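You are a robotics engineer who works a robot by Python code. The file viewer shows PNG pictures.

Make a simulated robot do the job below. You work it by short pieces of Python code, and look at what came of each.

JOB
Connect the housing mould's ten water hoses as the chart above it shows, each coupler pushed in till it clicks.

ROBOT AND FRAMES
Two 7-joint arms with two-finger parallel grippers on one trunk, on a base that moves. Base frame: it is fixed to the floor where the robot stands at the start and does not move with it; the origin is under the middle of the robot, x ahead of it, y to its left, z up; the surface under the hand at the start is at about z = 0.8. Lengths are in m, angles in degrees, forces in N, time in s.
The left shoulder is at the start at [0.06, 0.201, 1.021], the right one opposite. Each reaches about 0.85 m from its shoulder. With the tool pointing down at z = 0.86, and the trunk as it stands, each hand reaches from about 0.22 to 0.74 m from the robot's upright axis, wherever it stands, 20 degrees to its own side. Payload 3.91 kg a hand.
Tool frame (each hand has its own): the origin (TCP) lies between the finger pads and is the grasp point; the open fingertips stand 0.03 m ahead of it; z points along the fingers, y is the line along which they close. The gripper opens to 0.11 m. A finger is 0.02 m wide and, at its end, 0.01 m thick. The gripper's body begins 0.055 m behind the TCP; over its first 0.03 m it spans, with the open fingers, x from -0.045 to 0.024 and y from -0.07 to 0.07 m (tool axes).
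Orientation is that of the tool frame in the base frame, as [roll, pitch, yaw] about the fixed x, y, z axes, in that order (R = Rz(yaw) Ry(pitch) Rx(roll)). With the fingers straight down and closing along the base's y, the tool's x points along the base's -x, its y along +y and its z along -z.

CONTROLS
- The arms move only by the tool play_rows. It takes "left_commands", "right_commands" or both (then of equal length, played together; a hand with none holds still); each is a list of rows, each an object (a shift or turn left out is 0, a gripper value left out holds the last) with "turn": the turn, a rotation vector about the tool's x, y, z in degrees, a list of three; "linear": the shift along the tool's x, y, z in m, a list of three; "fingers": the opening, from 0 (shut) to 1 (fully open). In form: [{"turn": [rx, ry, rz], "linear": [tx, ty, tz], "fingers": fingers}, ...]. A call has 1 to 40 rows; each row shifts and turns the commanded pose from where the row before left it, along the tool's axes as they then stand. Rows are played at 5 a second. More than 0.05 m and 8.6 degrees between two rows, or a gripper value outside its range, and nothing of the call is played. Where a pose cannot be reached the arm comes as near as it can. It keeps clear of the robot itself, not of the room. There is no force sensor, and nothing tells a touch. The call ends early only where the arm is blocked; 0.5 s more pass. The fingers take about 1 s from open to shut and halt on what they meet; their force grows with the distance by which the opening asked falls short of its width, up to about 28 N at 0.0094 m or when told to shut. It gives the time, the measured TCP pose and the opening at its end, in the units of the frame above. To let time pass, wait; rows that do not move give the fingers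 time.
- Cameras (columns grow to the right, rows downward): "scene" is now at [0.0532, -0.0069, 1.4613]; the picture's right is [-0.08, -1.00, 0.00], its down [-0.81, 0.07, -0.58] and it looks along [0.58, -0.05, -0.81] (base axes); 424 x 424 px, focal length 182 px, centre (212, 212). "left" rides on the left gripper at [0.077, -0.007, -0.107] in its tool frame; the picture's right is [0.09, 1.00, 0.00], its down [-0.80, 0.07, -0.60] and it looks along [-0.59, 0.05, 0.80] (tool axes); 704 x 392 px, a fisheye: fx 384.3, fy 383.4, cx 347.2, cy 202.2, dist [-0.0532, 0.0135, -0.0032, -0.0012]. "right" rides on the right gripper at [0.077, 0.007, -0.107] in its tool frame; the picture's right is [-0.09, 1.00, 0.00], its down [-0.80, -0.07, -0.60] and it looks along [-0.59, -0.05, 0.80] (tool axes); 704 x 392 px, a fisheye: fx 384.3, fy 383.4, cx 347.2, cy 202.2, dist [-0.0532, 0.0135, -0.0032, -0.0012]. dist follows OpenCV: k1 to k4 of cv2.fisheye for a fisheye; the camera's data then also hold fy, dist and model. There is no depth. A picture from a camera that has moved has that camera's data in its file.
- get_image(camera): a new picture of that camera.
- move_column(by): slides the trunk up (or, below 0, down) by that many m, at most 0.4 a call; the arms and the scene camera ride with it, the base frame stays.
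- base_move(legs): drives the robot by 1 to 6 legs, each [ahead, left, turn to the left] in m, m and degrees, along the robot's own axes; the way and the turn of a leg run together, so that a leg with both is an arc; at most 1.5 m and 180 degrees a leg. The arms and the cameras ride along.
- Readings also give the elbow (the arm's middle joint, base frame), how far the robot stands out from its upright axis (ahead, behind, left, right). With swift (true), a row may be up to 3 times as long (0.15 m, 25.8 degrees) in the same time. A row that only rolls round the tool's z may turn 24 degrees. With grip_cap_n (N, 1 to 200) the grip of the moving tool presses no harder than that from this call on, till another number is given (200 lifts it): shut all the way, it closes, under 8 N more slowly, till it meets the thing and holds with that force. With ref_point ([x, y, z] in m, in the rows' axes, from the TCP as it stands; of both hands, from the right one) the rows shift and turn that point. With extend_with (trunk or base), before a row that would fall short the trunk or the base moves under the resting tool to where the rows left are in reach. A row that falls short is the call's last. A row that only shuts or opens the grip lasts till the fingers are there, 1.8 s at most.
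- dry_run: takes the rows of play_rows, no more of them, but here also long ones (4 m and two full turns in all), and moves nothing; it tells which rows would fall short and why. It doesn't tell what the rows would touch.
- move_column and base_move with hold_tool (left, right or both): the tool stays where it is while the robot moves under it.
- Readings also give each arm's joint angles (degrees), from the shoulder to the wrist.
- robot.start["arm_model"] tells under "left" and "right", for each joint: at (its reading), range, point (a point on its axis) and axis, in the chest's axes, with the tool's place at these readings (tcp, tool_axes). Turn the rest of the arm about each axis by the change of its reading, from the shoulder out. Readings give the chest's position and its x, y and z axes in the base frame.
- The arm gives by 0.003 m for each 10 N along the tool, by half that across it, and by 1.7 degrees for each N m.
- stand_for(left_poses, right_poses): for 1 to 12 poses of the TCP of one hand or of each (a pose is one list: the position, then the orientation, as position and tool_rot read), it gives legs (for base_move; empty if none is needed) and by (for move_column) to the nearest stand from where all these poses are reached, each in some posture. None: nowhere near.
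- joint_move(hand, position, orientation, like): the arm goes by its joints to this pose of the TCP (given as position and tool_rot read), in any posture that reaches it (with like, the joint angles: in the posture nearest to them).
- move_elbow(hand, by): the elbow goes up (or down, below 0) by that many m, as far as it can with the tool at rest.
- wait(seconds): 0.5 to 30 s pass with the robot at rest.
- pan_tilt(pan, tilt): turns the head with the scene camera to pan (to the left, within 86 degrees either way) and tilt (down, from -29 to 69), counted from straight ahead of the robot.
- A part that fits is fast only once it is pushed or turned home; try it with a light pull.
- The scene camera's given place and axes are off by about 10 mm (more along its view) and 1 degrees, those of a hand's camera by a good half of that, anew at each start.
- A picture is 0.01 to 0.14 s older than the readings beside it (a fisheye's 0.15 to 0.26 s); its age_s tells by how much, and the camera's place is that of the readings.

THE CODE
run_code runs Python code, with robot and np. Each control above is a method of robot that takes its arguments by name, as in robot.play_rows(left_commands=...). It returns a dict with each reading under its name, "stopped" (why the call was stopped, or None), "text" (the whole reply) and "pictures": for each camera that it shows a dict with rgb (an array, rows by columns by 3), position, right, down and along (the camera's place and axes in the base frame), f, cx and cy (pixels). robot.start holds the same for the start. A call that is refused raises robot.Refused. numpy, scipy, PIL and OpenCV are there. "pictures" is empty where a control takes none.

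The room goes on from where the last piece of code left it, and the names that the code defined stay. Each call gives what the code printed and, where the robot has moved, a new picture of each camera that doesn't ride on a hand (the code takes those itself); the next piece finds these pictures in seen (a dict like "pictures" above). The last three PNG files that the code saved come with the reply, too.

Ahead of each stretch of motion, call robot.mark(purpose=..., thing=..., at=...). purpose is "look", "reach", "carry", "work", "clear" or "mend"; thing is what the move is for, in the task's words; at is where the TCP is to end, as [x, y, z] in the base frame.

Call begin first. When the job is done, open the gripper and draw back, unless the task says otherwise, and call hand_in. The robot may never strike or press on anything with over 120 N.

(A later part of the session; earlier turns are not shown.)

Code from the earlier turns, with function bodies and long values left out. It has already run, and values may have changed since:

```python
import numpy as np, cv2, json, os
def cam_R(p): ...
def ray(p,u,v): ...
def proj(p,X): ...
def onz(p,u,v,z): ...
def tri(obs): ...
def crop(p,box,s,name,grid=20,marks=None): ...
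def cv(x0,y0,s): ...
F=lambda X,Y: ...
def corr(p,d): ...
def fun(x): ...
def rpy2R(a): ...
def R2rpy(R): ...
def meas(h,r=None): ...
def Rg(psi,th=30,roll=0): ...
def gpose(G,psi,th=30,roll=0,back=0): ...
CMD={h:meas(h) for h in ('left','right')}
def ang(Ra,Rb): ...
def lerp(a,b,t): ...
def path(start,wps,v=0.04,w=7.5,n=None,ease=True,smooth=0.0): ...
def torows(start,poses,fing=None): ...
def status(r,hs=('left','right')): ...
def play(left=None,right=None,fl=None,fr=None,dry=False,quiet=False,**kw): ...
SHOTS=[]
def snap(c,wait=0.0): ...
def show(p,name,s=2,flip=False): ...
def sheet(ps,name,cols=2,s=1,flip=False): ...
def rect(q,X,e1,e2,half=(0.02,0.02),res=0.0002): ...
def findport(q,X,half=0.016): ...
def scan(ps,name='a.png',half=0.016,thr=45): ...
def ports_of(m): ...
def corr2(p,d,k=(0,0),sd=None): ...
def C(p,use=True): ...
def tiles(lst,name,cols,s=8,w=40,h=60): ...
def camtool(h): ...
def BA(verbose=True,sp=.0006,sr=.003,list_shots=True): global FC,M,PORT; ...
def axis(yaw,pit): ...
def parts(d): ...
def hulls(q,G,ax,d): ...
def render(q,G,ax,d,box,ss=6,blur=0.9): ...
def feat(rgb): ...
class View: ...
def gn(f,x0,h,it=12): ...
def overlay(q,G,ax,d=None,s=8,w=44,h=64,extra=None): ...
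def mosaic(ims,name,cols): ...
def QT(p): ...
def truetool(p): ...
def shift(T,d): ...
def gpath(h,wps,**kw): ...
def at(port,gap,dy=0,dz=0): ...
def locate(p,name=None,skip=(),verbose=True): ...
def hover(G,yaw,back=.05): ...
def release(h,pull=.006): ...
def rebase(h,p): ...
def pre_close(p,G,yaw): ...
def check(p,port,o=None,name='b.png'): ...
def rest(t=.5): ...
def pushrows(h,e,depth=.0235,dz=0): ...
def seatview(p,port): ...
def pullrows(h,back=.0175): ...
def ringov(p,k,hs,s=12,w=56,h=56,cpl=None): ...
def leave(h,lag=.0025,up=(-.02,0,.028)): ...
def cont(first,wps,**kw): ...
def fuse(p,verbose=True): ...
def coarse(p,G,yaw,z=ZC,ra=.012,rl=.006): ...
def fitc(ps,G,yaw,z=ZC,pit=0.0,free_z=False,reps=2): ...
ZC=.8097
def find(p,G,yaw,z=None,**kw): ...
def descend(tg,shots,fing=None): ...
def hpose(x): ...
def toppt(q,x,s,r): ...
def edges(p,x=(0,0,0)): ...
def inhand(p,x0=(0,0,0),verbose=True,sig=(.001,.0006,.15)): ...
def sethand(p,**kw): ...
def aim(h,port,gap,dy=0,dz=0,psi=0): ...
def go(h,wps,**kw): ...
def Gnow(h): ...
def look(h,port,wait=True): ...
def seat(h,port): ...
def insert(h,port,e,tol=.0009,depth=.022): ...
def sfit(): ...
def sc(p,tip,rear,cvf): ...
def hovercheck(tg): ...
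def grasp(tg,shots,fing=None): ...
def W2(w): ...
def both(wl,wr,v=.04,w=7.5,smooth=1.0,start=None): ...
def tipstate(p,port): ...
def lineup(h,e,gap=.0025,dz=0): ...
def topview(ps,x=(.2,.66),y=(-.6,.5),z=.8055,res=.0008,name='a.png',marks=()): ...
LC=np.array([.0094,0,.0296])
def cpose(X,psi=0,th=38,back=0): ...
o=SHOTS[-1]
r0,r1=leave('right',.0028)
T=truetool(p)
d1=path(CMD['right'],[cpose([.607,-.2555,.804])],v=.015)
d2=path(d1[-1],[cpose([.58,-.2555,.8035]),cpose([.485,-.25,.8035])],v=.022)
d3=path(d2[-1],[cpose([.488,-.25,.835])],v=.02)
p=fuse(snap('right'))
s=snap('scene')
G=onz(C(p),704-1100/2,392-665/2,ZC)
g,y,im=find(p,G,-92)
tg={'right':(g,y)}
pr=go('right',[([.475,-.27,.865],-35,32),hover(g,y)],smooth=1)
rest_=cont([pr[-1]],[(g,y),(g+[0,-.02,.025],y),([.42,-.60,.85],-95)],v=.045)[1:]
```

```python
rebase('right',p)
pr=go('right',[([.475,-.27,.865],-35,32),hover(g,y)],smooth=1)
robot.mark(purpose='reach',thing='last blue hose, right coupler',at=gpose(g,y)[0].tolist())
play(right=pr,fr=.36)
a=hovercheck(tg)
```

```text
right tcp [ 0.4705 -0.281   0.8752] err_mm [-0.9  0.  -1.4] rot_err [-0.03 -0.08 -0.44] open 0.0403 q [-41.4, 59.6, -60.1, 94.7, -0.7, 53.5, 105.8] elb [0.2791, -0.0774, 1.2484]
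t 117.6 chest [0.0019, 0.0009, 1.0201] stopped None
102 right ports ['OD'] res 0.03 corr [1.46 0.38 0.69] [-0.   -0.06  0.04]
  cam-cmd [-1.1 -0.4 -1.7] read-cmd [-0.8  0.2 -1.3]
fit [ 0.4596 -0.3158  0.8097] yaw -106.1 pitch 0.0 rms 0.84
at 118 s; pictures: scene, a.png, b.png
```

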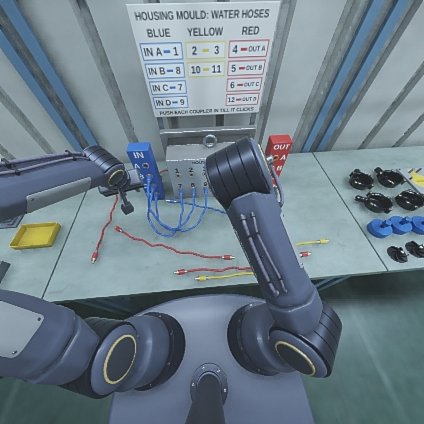

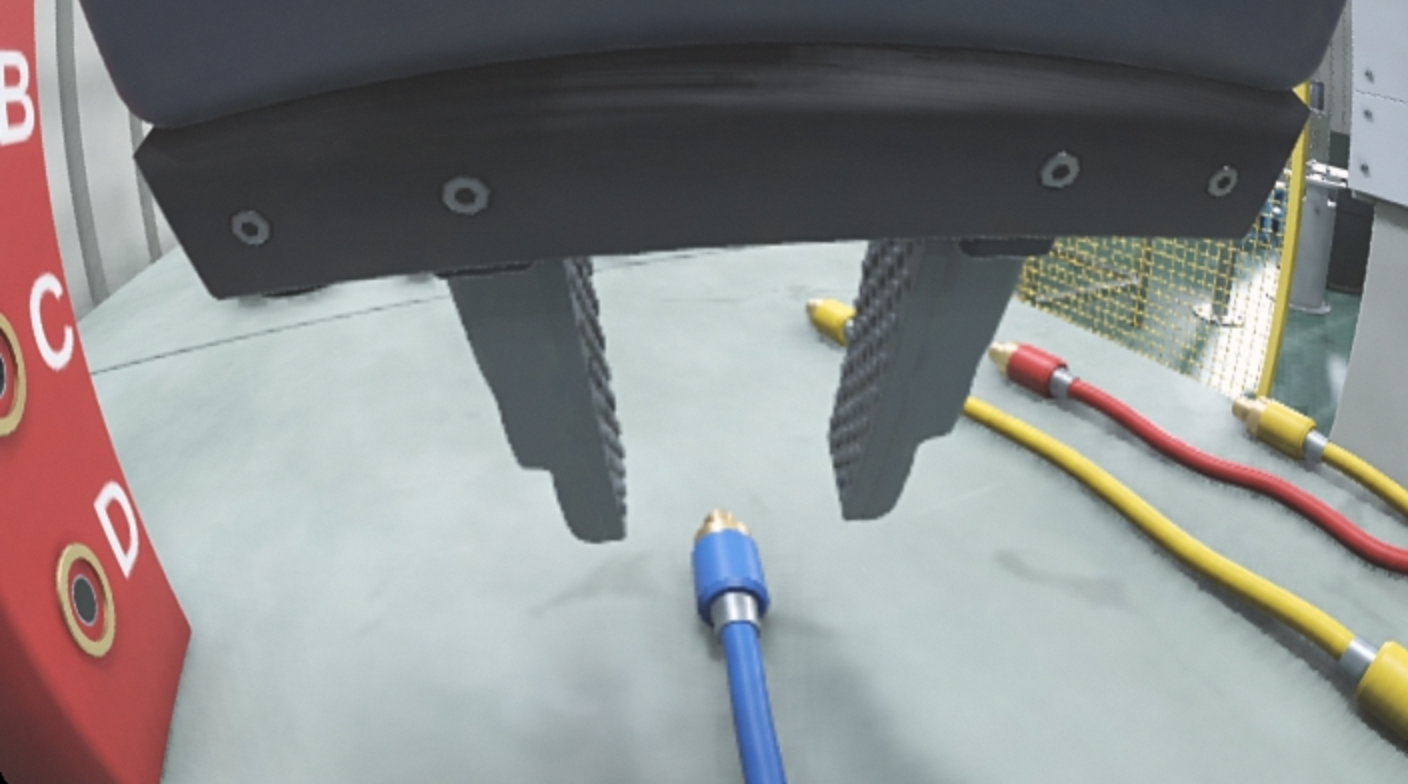

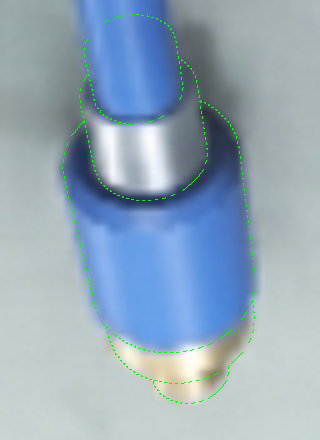

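```python
a=grasp(tg,a)
if a:
    gr=Gnow('right')
    robot.mark(purpose='carry',thing='last blue hose, draw it out sideways',at=gpose([.385,-.57,.825],-106)[0].tolist())
    play(right=go('right',[(gr+[-.006,-.02,.015],-106),([.385,-.57,.825],-106)],v=.035,smooth=.7))
    rest();p=snap('right');sethand(p)
    s=snap('scene');topview([s],x=(.25,.66),y=(-.65,.3),z=ZC,name='a.png')
```

```text
no ports seen
  cam-cmd [-0.2 -0.8 -0.7] read-cmd [-0.6 -1.5 -0.1]
fit [ 0.4607 -0.3128  0.8097] yaw -106.5 pitch 0.0 rms 1.01
right 103 edges 120.1 173.3 along -2.1 up -1.2 pitch -1.7 tipup -2.0 open 0.0403
right coupler - grip: along -4.0 across 0.2 up 0.3
right 104 edges 125.1 177.0 along -0.6 up -0.4 pitch -1.8 tipup -1.2 open 0.0153
right tcp [ 0.3874 -0.5595  0.8515] err_mm [-0.6 -0.1  2.9] rot_err [-0.17  0.14 -0.35] open 0.0153 q [-4.7, 46.9, -59.8, 95.1, -8.8, 31.4, 78.8] elb [0.3073, -0.2603, 1.2409]
t 124.1 chest [0.0021, -0.0001, 1.0197] stopped None
right 105 edges 124.6 177.0 along -0.6 up -0.4 pitch -1.5 tipup -1.1 open 0.0153
at 125 s; pictures: scene, b.png, a.png
```

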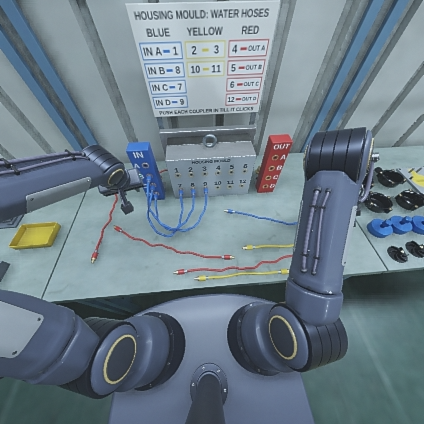

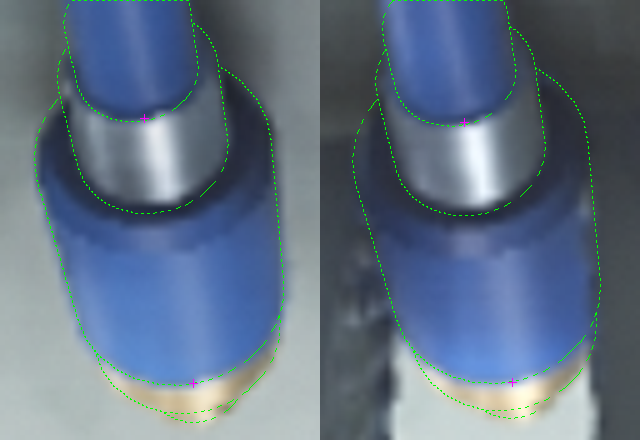

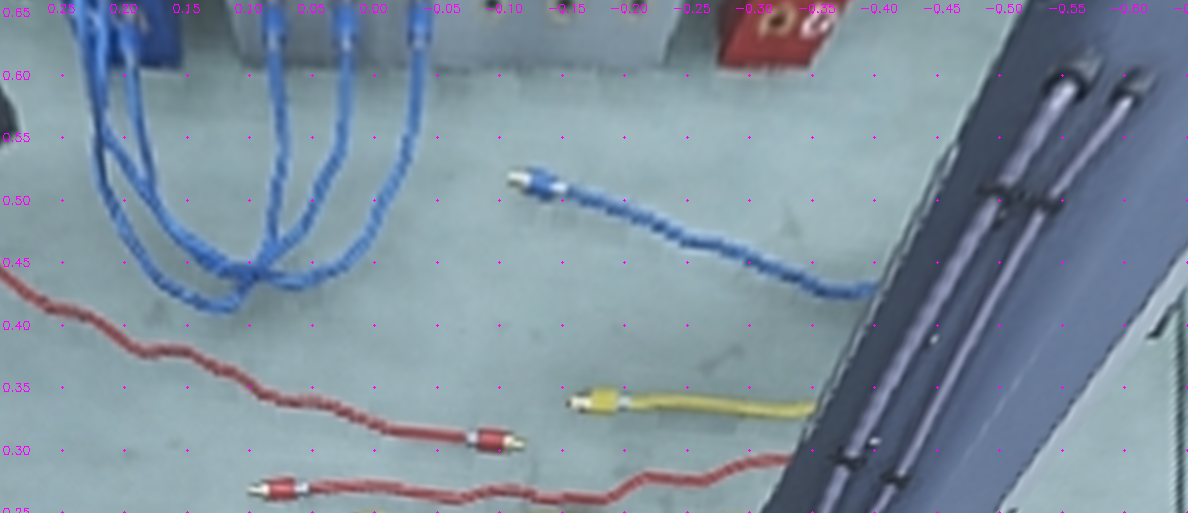

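```python
tg={'left':(np.array([.5125,-.135,ZC]),77)}
pl=go('left',[([.48,.08,.975],45),hover(*tg['left'])],smooth=1.5)
_=play(left=pl+[gpose(*tg['left'])],dry=True)
```

```text
every row is in reach
at 125 s; pictures: scene
```

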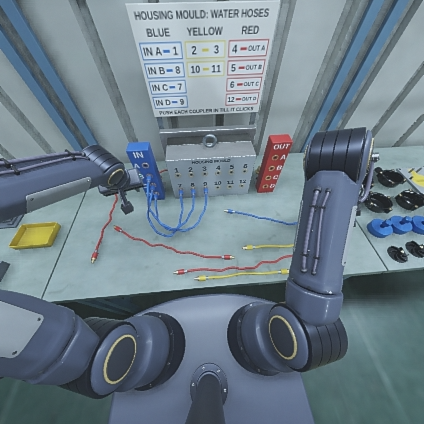

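```python
robot.mark(purpose='reach',thing='last blue hose, left coupler',at=gpose(*tg['left'])[0].tolist())
play(left=pl,fl=.36)
a=hovercheck(tg)
```

```text
left tcp [ 0.5042 -0.1671  0.8744] err_mm [-0.2  3.  -2.2] rot_err [-0.19  0.04  0.2 ] open 0.0393 q [-46.6, 87.6, 1.8, 29.9, -38.5, 97.2, 130.5] elb [0.2897, -0.0244, 1.1202]
t 128.2 chest [0.002, -0.0015, 1.0192] stopped None
107 left ports [10, 11, 12] res 0.12 corr [-0.01 -0.22  1.46] [ 0.05 -0.05  0.05]
fit [ 0.5122 -0.1339  0.8097] yaw 74.1 pitch 0.0 rms 0.71
at 129 s; pictures: scene, a.png, b.png
```

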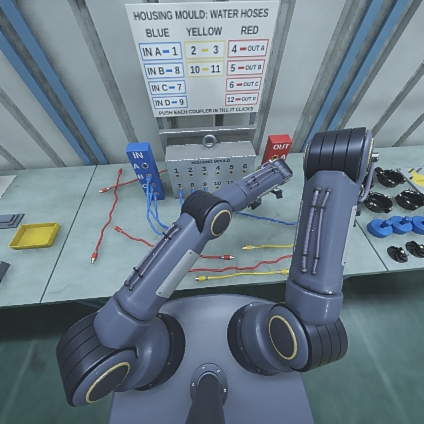

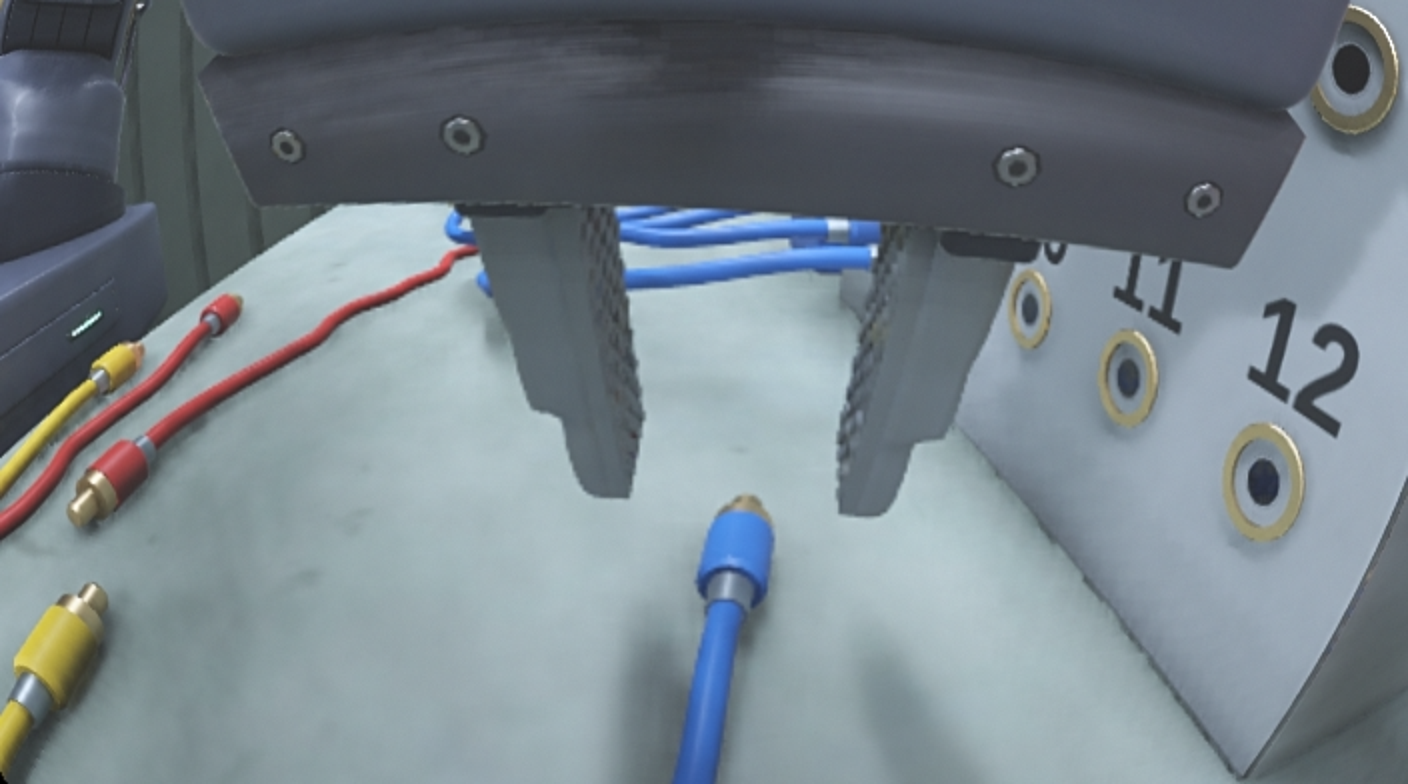

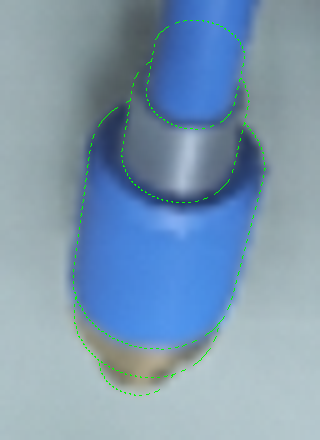

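```python
a=grasp(tg,a)
if a:
    robot.mark(purpose='carry',thing='blue hose to IN A and port 1',at=aim('left','IA',.012)[0].tolist())
    gl,gr=Gnow('left'),Gnow('right')
    pl,pr=both([(gl+[-.004,-.004,.04],74),([.47,-.04,.98],65),([.49,.14,1.03],28),aim('left','IA',.04,dz=.004),aim('left','IA',.012)],
           [(gr+[.008,.012,.03],-103),([.43,-.44,.98],-80),([.48,-.19,1.01],-40),([.515,-.05,.99],-12),([.52,-.03,.98],-8)])
    play(pl,pr)
    p,e,im=look('left','IA');o=snap('right');locate(o);im2=sethand(o)
    sheet([p,o],'a.png',cols=1,s=1.6,flip=True);mosaic([im],'c.png',1)
```

```text
108 left ports [12] res 0.02 corr [-0.25  1.15  1.81] [-0.04 -0.06  0.04]
  cam-cmd [ 0.5 -2.5 -0.9] read-cmd [ 0.9 -1.3  1.5]
fit [ 0.5113 -0.1366  0.8097] yaw 74.1 pitch 0.0 rms 0.82
left 108 edges 136.7 186.2 along -0.9 up -0.6 pitch -0.9 tipup -1.1 open 0.0393
left coupler - grip: along -1.6 across 0.9 up 0.0
left 109 edges 139.3 188.2 along -0.2 up -0.1 pitch -1.0 tipup -0.6 open 0.0151
rows 18 gap [0.444 0.432 0.423 0.415 0.409 0.401 0.391 0.381 0.37  0.359 0.348 0.336 0.319 0.297 0.272 0.248 0.227 0.22 ]
left tcp [0.5579 0.1831 1.0281] err_mm [ 0.   0.  -0.8] rot_err [-0.09  0.02  0.15] open 0.0152 q [-6.0, 21.6, 7.5, 96.6, -42.2, 40.9, 34.3] elb [0.1853, 0.2947, 1.3208]
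right tcp [ 0.5099 -0.0279  1.0047] err_mm [0.8 0.6 1.1] rot_err [-0.32  0.25 -0.2 ] open 0.0153 q [-61.7, 37.4, -39.2, 98.0, -20.3, 38.0, 49.1] elb [0.1563, -0.1249, 1.3345]
t 136.3 chest [0.0018, 0.0012, 1.0204] stopped None
110 left ports [1, 2, 3, 10, 11] res 0.09 corr [-0.21  0.66 -1.11] [-0.05 -0.07  0.1 ]
left 110 edges 139.3 188.0 along -0.2 up -0.2 pitch -1.1 tipup -0.7 open 0.0152
left tip - port IA mm [-11.55  -0.83  -0.44] yaw 0.23 pitch -0.04
111 right ports [1, 2, 5, 6, 10, 11, 12, 'OD', 'OC', 'OB', 'IA', 'OA'] res 0.21 corr [-0.86  0.04  0.03] [-0.06 -0.1  -0.14]
right 111 edges 125.1 177.2 along -0.5 up -0.3 pitch -1.6 tipup -1.1 open 0.0153
at 137 s; pictures: scene, b.png, a.png, c.png
```

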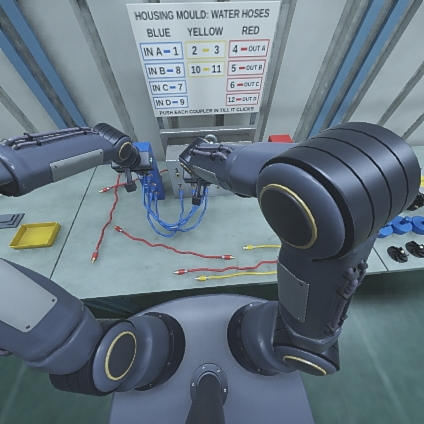

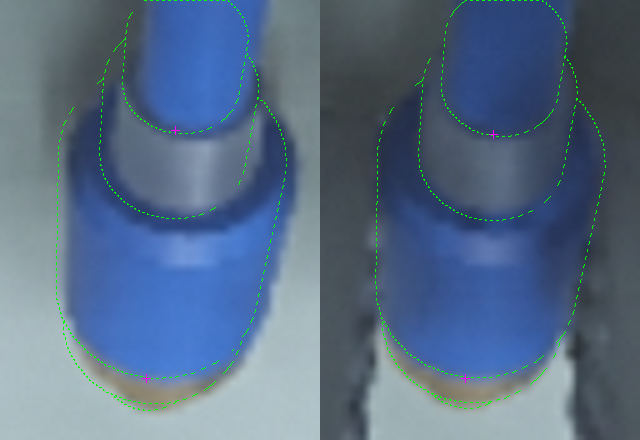

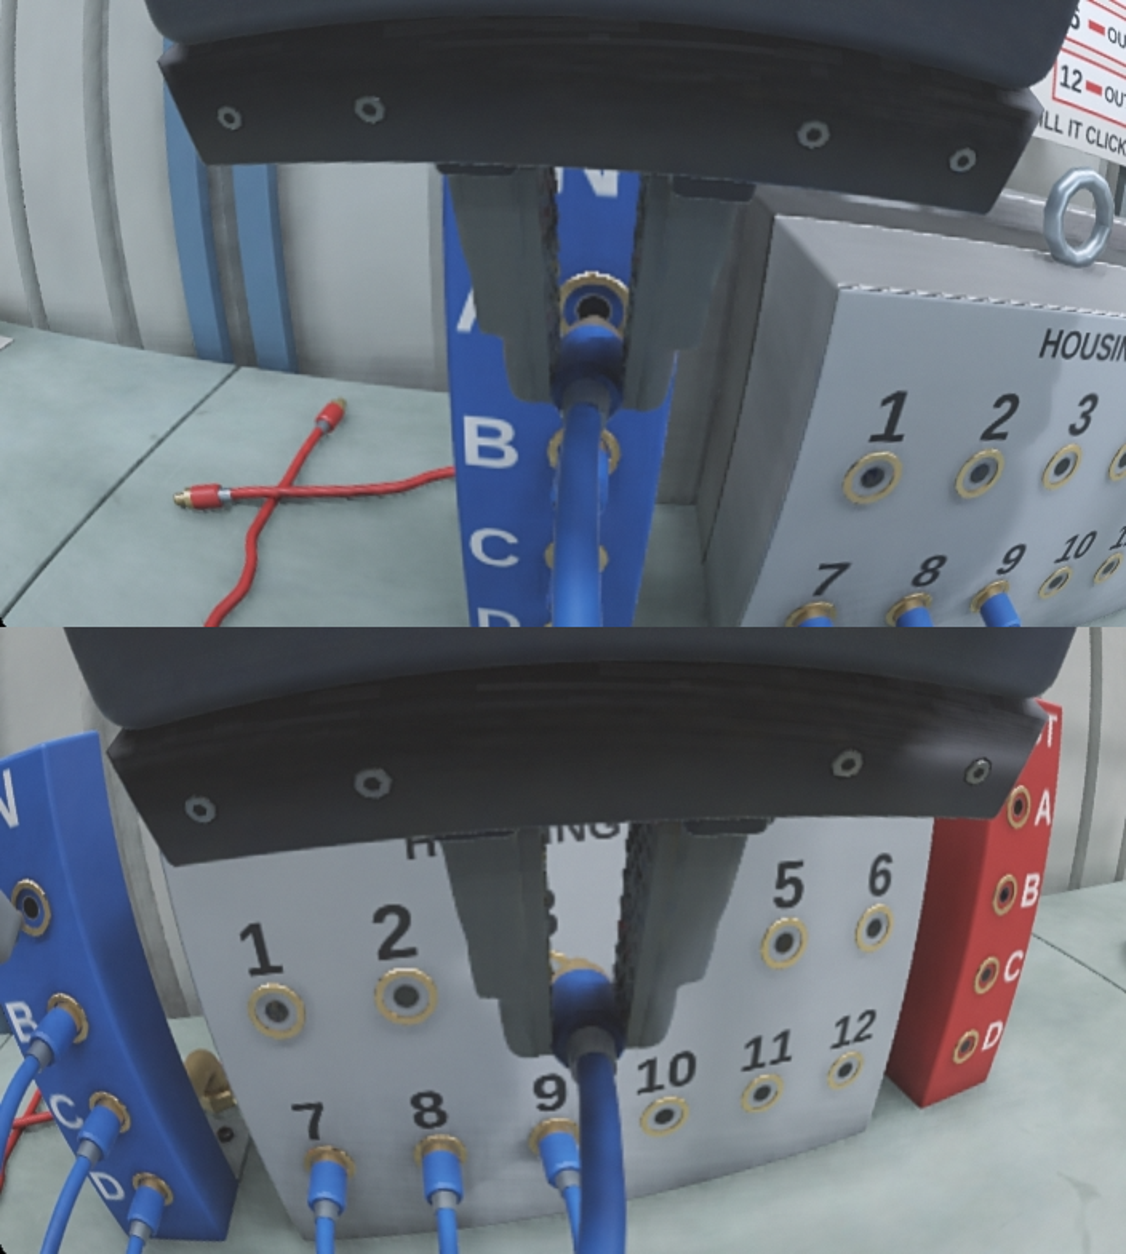

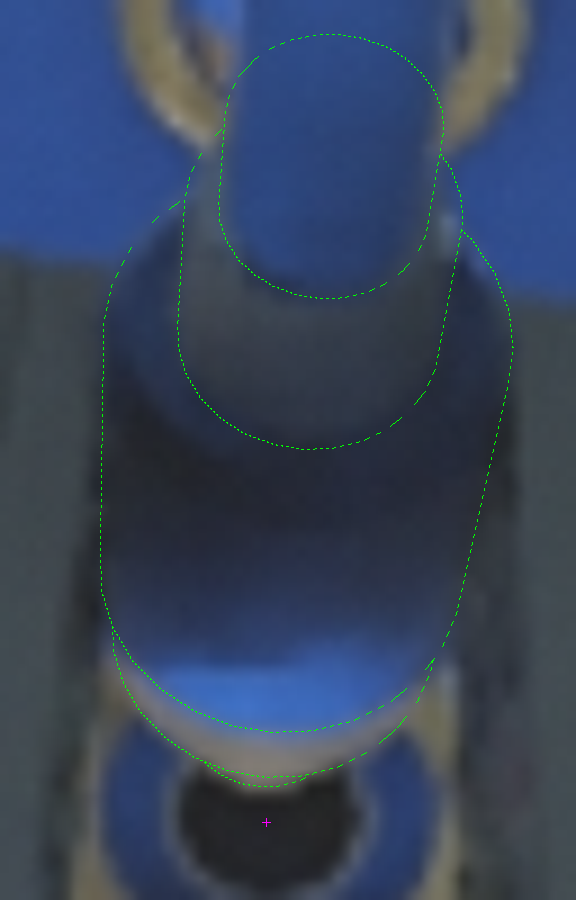

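```python
robot.mark(purpose='work',thing='blue coupler into IN A',at=aim('left','IA',-.012)[0].tolist())
insert('left','IA',e,depth=.023)
rebase('right',o)
l0,l1=leave('left',.0022)
pl=cont(l0,[l1,([.49,.26,1.04],15)],smooth=1)
pr=[CMD['right']]*4+go('right',[aim('right',1,.04,-.01,.012),aim('right',1,.012)],smooth=1,v=.03)
_=play(pl,pr+[aim('right',1,-.02)],dry=True)
```

```text
112 left ports [1, 2, 3, 10] res 0.11 corr [-0.56 -0.24 -1.01] [-0.1  -0.05  0.11]
left 112 edges 139.2 188.1 along -0.2 up -0.2 pitch -1.0 tipup -0.6 open 0.0152
left tip - port IA mm [-1.87 -1.38 -0.2 ] yaw 0.17 pitch 0.18
113 left ports [1, 2, 3, 10] res 0.12 corr [-0.08 -0.59  0.15] [-0.07 -0.11  0.12]
left 113 edges 139.2 188.1 along -0.2 up -0.2 pitch -1.0 tipup -0.7 open 0.0152
left tip - port IA mm [-2.39 -0.71 -1.53] yaw 0.17 pitch 0.01
left 114 edges 138.6 188.4 along -0.2 up -0.1 pitch -0.3 tipup -0.3 open 0.0151
left tip - port IA mm [10.94  0.27 -0.31] yaw 0.23 pitch -1.42
lag 12.1
left 115 edges 138.5 188.4 along -0.2 up -0.1 pitch -0.2 tipup -0.2 open 0.0151
left tip - port IA mm [11.25 -0.03 -0.49] yaw -0.05 pitch 0.25
moved under the pull 0.3 mm
every row is in reach
at 142 s; pictures: scene, b.png
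```

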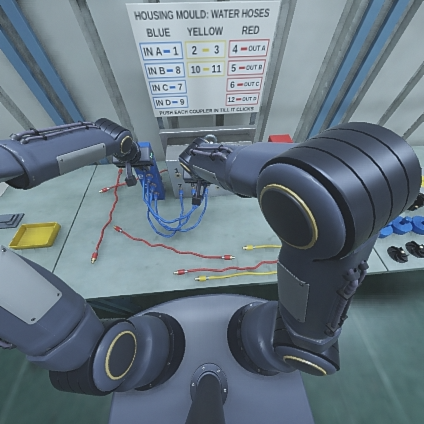

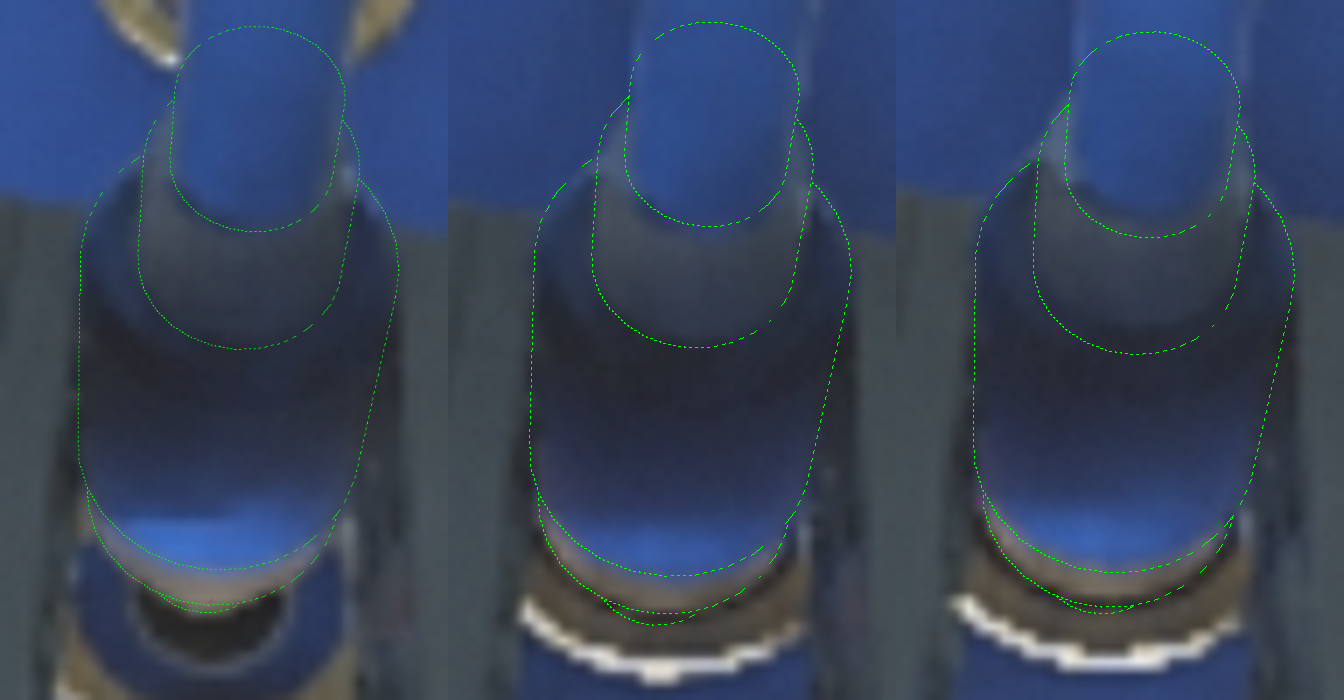

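```python
robot.mark(purpose='carry',thing='blue coupler to port 1; left hand clears IN A',at=aim('right',1,.012)[0].tolist())
play(pl,pr,fl=.3)
p,e,im=look('right',1);o=snap('left');locate(o)
sheet([o,p],'a.png',cols=1,s=1.6,flip=True);mosaic([im],'b.png',1)
```

```text
left tcp [0.4779 0.2576 1.0637] err_mm [-1.4  0.5  0.1] rot_err [-0.3   0.13  0.15] open 0.033 q [-5.4, 5.6, 3.6, 106.6, -41.6, 47.8, 42.1] elb [0.0916, 0.319, 1.3402]
right tcp [0.5549 0.0744 0.9672] err_mm [-3.2  0.9 -1.7] rot_err [ 0.09 -0.4   0.45] open 0.0153 q [-56.9, 52.2, -31.0, 82.9, -17.3, 35.4, 46.7] elb [0.2059, -0.0637, 1.2942]
t 144.4 chest [0.0017, 0.001, 1.0196] stopped None
116 right ports [2, 3, 4, 5, 10, 11, 12] res 0.09 corr [-1.06  0.19 -0.29] [ 0.02 -0.03 -0.21]
right 116 edges 125.1 177.2 along -0.5 up -0.3 pitch -1.6 tipup -1.1 open 0.0153
right tip - port 1 mm [-14.54  -0.19  -1.52] yaw 0.14 pitch 0.35
117 left ports [1] res 0.02 corr [ 0.01  0.45 -0.38] [0.06 0.02 0.03]
at 145 s; pictures: scene, a.png, b.png
```

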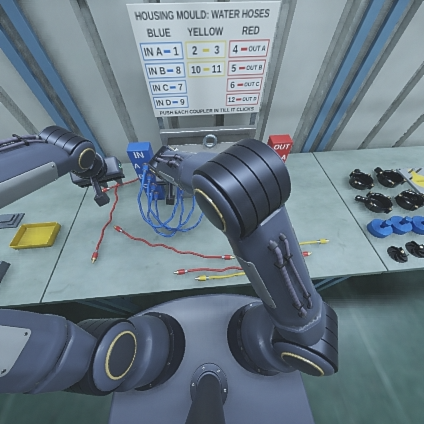

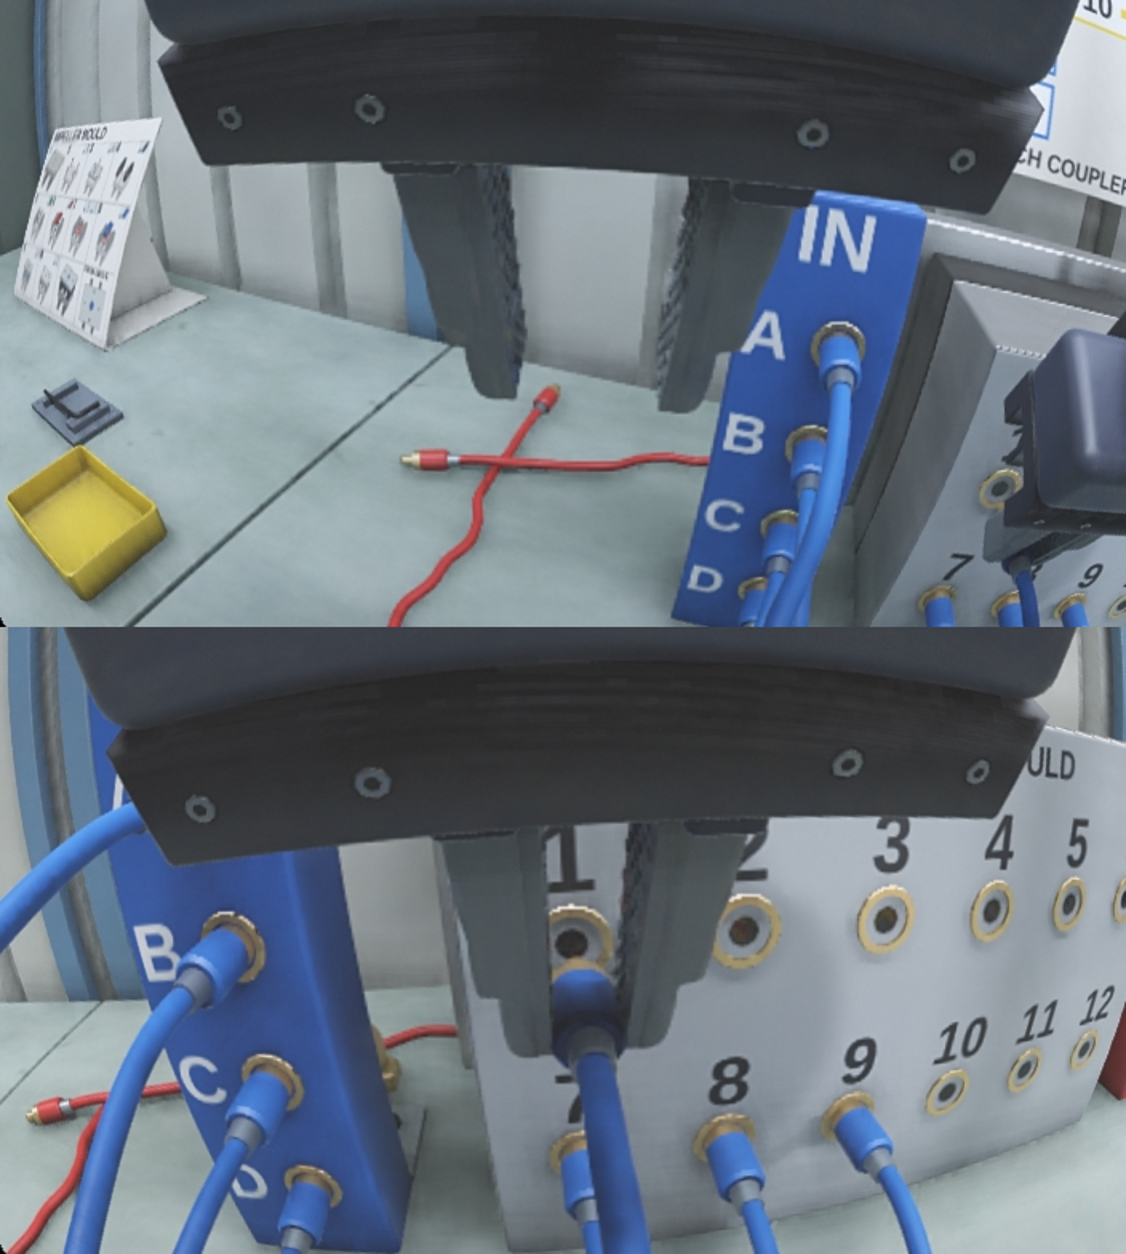

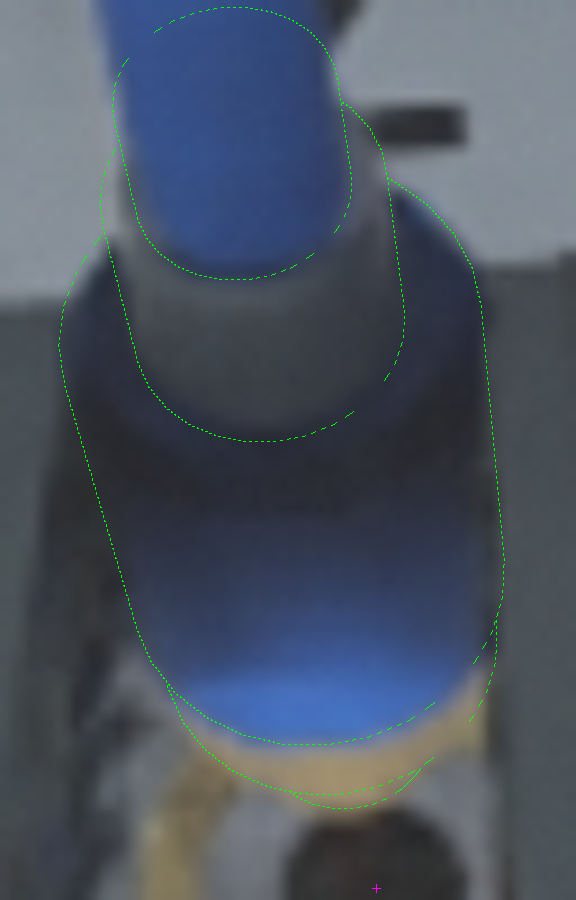

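```python
robot.mark(purpose='work',thing='blue coupler into port 1',at=aim('right',1,-.012)[0].tolist())
insert('right',1,e,tol=.0012)
topview([s,SHOTS[0]],x=(.18,.5),y=(-.6,.45),z=ZC,name='a.png')
topview([SHOTS[117],SHOTS[110]],x=(.55,.88),y=(.05,.55),z=.8065,res=.0006,name='c.png')
```

```text
118 right ports [2, 3, 4, 5, 10, 11, 12] res 0.11 corr [-0.57  1.14  1.16] [-0.05 -0.06 -0.15]
right 118 edges 125.1 177.3 along -0.5 up -0.3 pitch -1.5 tipup -1.0 open 0.0153
right tip - port 1 mm [-0.56 -0.1  -0.09] yaw 0.13 pitch 0.43
right 119 edges 125.0 177.2 along -0.5 up -0.3 pitch -1.5 tipup -1.1 open 0.0153
right tip - port 1 mm [10.5   0.16  0.28] yaw 0.16 pitch -1.13
lag 11.5
right 120 edges 125.0 177.3 along -0.5 up -0.3 pitch -1.5 tipup -1.1 open 0.0152
right tip - port 1 mm [10.5   0.02  0.35] yaw 0.19 pitch 0.45
moved under the pull -0.0 mm
at 149 s; pictures: scene, b.png, a.png, c.png
```

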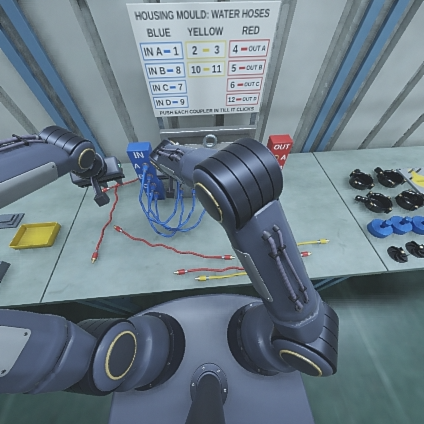

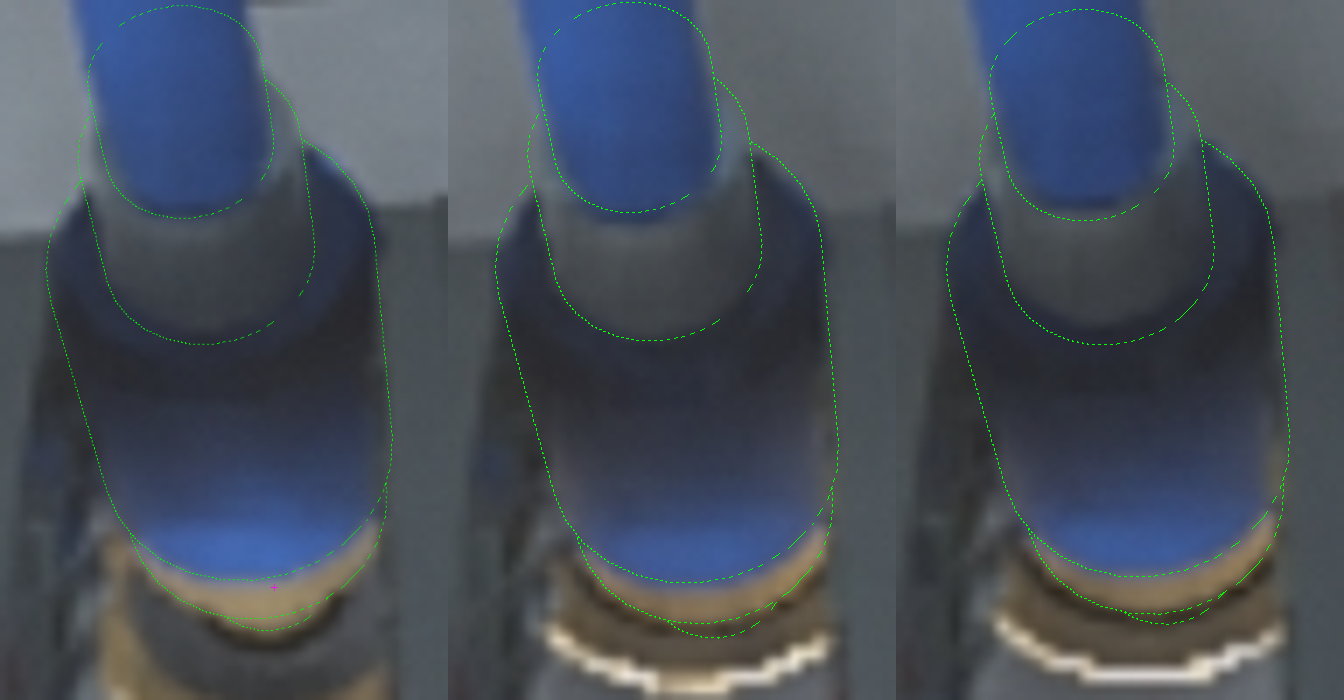

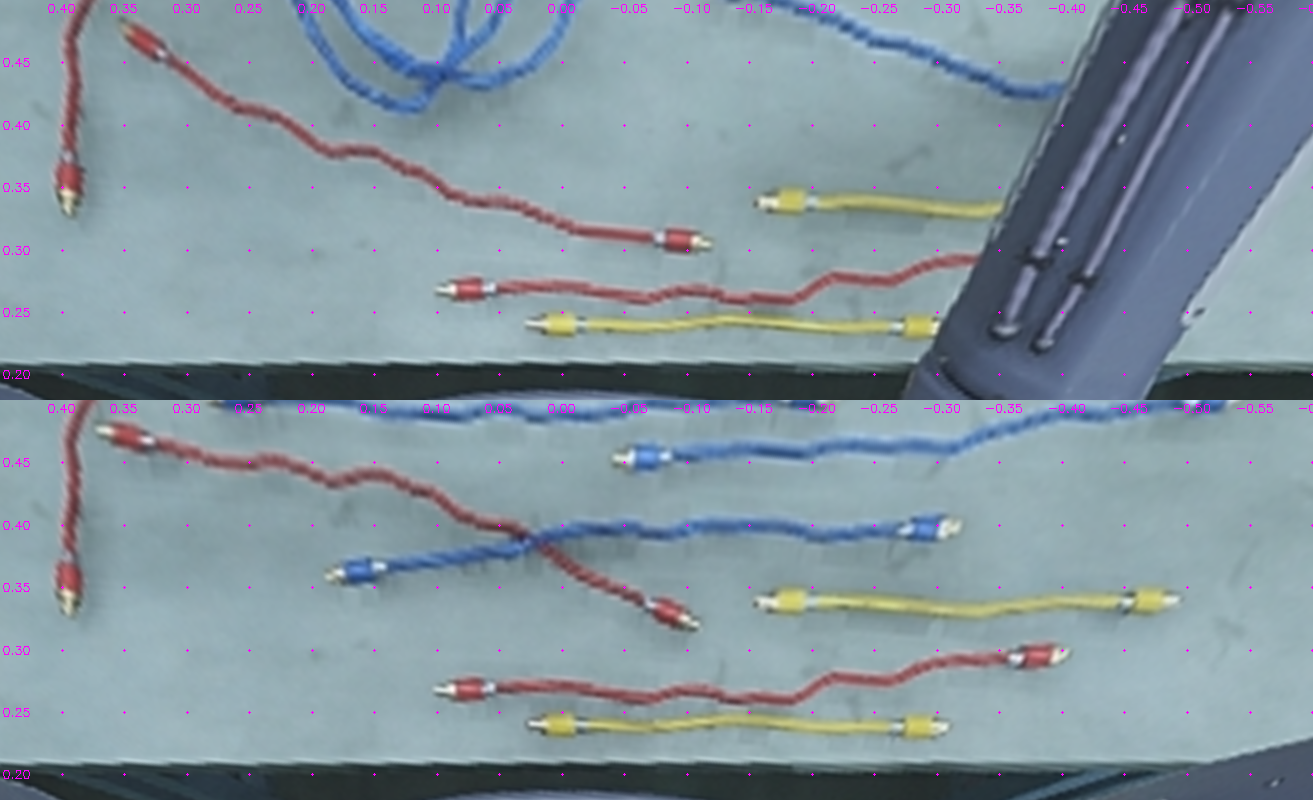

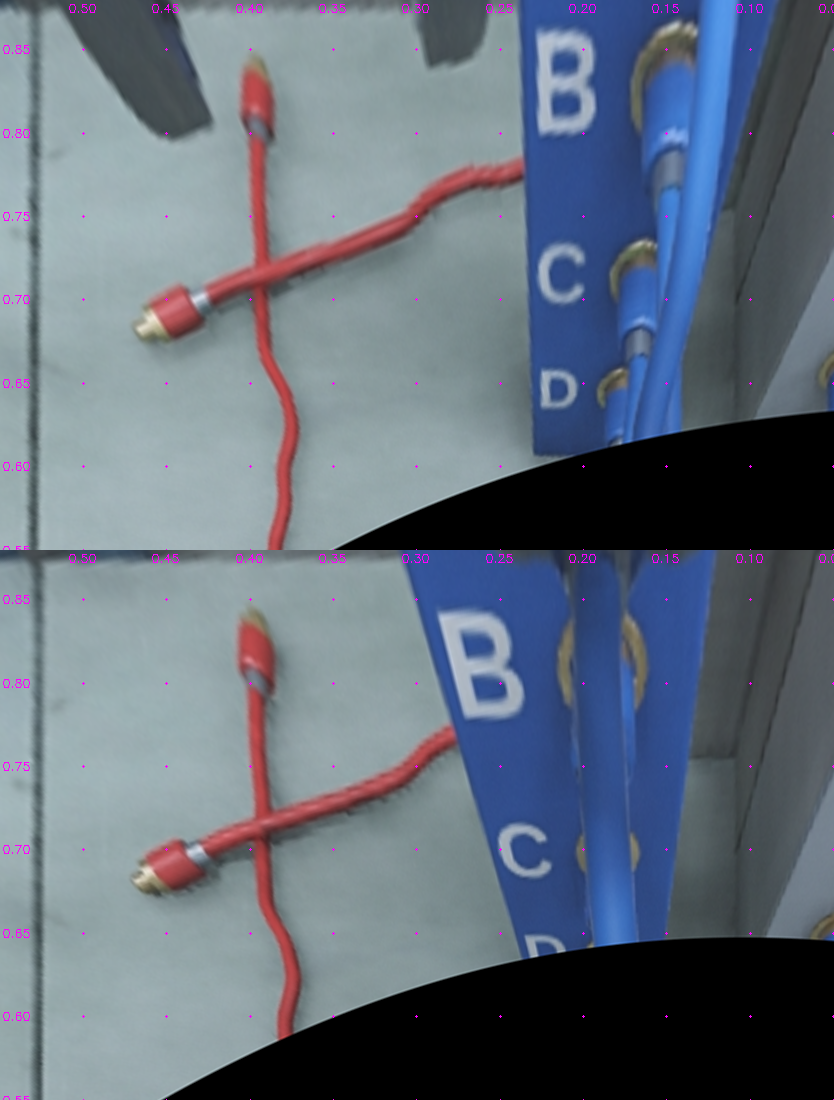

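```python
tg={'left':(np.array([.339,-.183,ZC]),90)}
r0,r1=leave('right',.0022)
pr=cont(r0,[r1,([.50,-.08,1.0],-10),([.45,-.50,.95],-60)],smooth=1.5,v=.046)
rebase('left',o)
pl=[CMD['left']]*7+go('left',[([.40,.10,1.0],45),hover(*tg['left'])],smooth=1.5,v=.045)
tail=cont([pl[-1]],[tg['left'],([.345,-.18,.84],85),([.47,-.10,.87],25),aim('left',10,-.02)])
print(len(pl),len(pr),len(tail))
_=play(pl+tail,pr,dry=True)
```

```text
20 18 16
every row is in reach
at 149 s; pictures: scene
```

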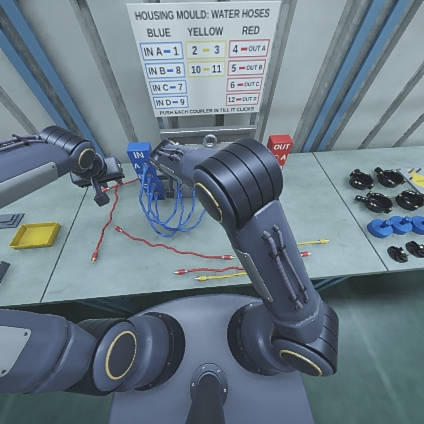

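```python
pr=cont(r0,[r1,([.50,-.08,1.0],-8),([.52,-.52,.97],-30)],smooth=1.5,v=.046)
robot.mark(purpose='reach',thing='yellow hose for 10 - 11, left coupler',at=gpose(*tg['left'])[0].tolist())
play(pl,pr,fl=[.3]*8+[.36],fr=.3)
a=hovercheck(tg)
```

```text
left tcp [ 0.3392 -0.2168  0.872 ] err_mm [ 0.2  2.2 -4.6] rot_err [ 0.3  -0.35 -0.3 ] open 0.0392 q [-56.2, 81.3, 11.5, 49.8, -32.5, 97.6, 162.9] elb [0.2493, -0.0433, 1.1623]
right tcp [ 0.5125 -0.5111  0.9916] err_mm [ 2.1  3.4 -2. ] rot_err [ 0.28 -0.39  0.45] open 0.0331 q [1.6, 21.8, -35.4, 88.0, -1.7, 32.4, -4.5] elb [0.1846, -0.3129, 1.3147]
t 154.4 chest [0.0014, -0.0014, 1.0198] stopped None
121 left ports [3, 10] res 0.17 corr [0.31 1.16 0.54] [-0.01 -0.03  0.08]
fit [ 0.3387 -0.1832  0.8097] yaw 90.3 pitch 0.0 rms 0.87
at 155 s; pictures: scene, a.png, b.png
```

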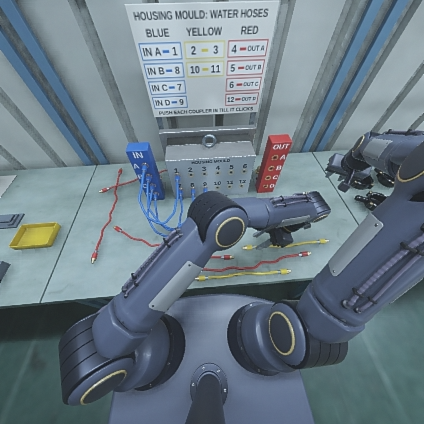

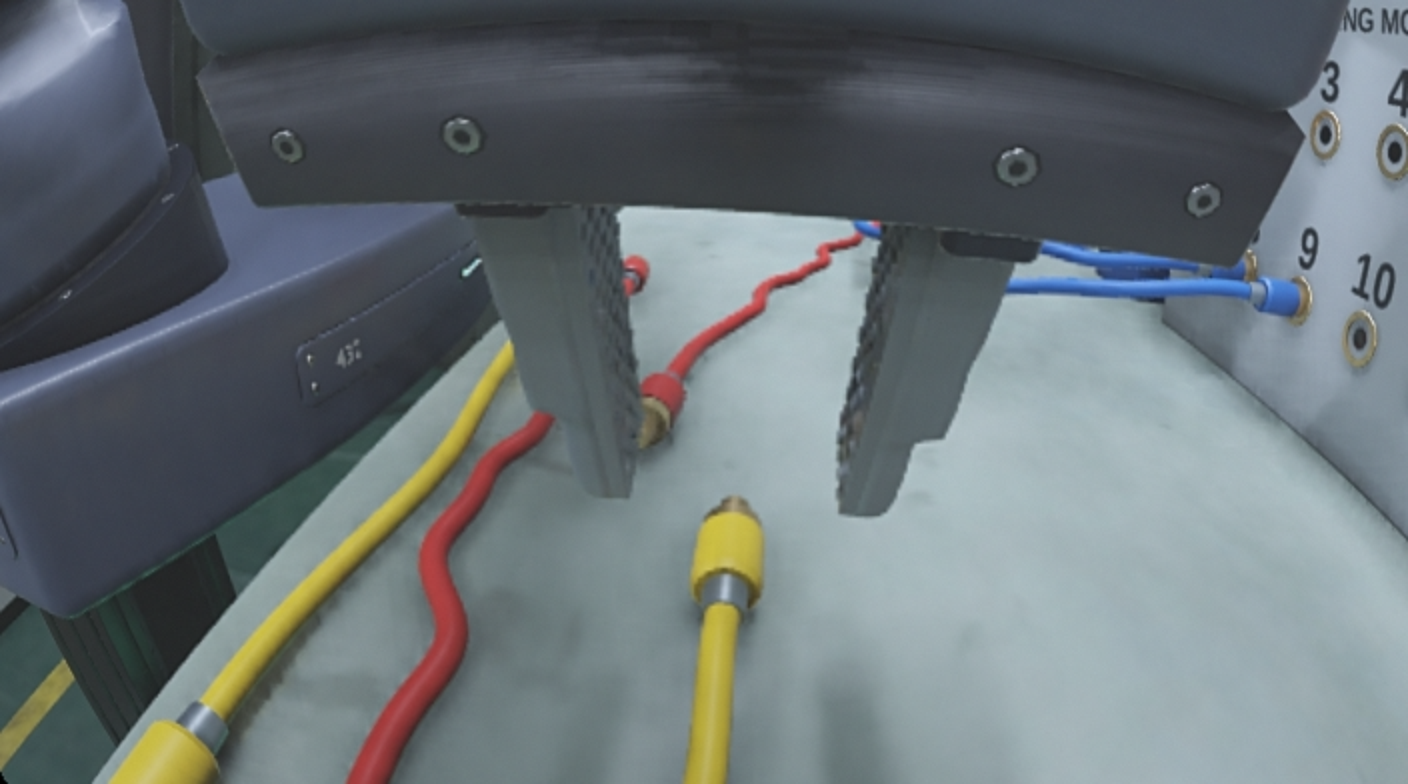

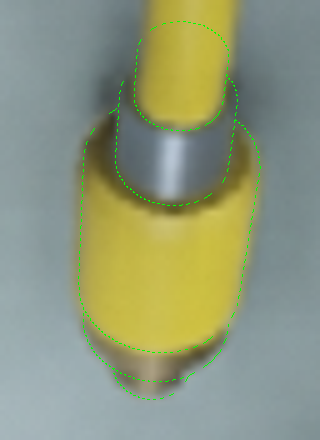

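```python
a=grasp(tg,a)
if a:
    robot.mark(purpose='carry',thing='yellow coupler to port 10',at=aim('left',10,.012)[0].tolist())
    gl=Gnow('left')
    play(left=go('left',[(gl+[.012,0,.025],88),([.47,-.17,.85],70),([.525,-.105,.865],25),aim('left',10,.035,dz=.003),aim('left',10,.012)],smooth=1,v=.035))
    p,e,im=look('left',10)
    s=snap('scene');topview([s],x=(.2,.66),y=(-.65,.3),z=ZC,name='a.png');mosaic([im],'c.png',1)
```

```text
no ports seen
  cam-cmd [-1.5 -1.3 -1.2] read-cmd [-1.3  0.5  0.1]
fit [ 0.3385 -0.1827  0.8097] yaw 90.1 pitch 0.0 rms 1.03
left 122 edges 142.4 191.2 along 0.6 up 0.8 pitch -0.6 tipup 0.5 open 0.0392
left coupler - grip: along 0.9 across -0.9 up 0.5
left 123 edges 140.0 189.3 along 0.2 up 0.1 pitch -0.5 tipup -0.1 open 0.015
left tcp [ 0.5566 -0.0881  0.884 ] err_mm [-1.5 -0.1 -0. ] rot_err [-0.09 -0.   -0.05] open 0.015 q [-27.9, 58.5, 12.9, 82.9, -70.2, 46.0, 82.5] elb [0.3165, 0.1371, 1.2336]
t 161.3 chest [0.0025, -0.0011, 1.0204] stopped None
124 left ports [11, 12, 'OD'] res 0.11 corr [0.13 0.44 0.65] [-0.16 -0.03  0.1 ]
left 124 edges 140.2 189.3 along 0.2 up 0.1 pitch -0.6 tipup -0.2 open 0.015
left tip - port 10 mm [-12.57  -0.67  -0.33] yaw 0.02 pitch -0.12
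at 162 s; pictures: scene, b.png, a.png, c.png
```

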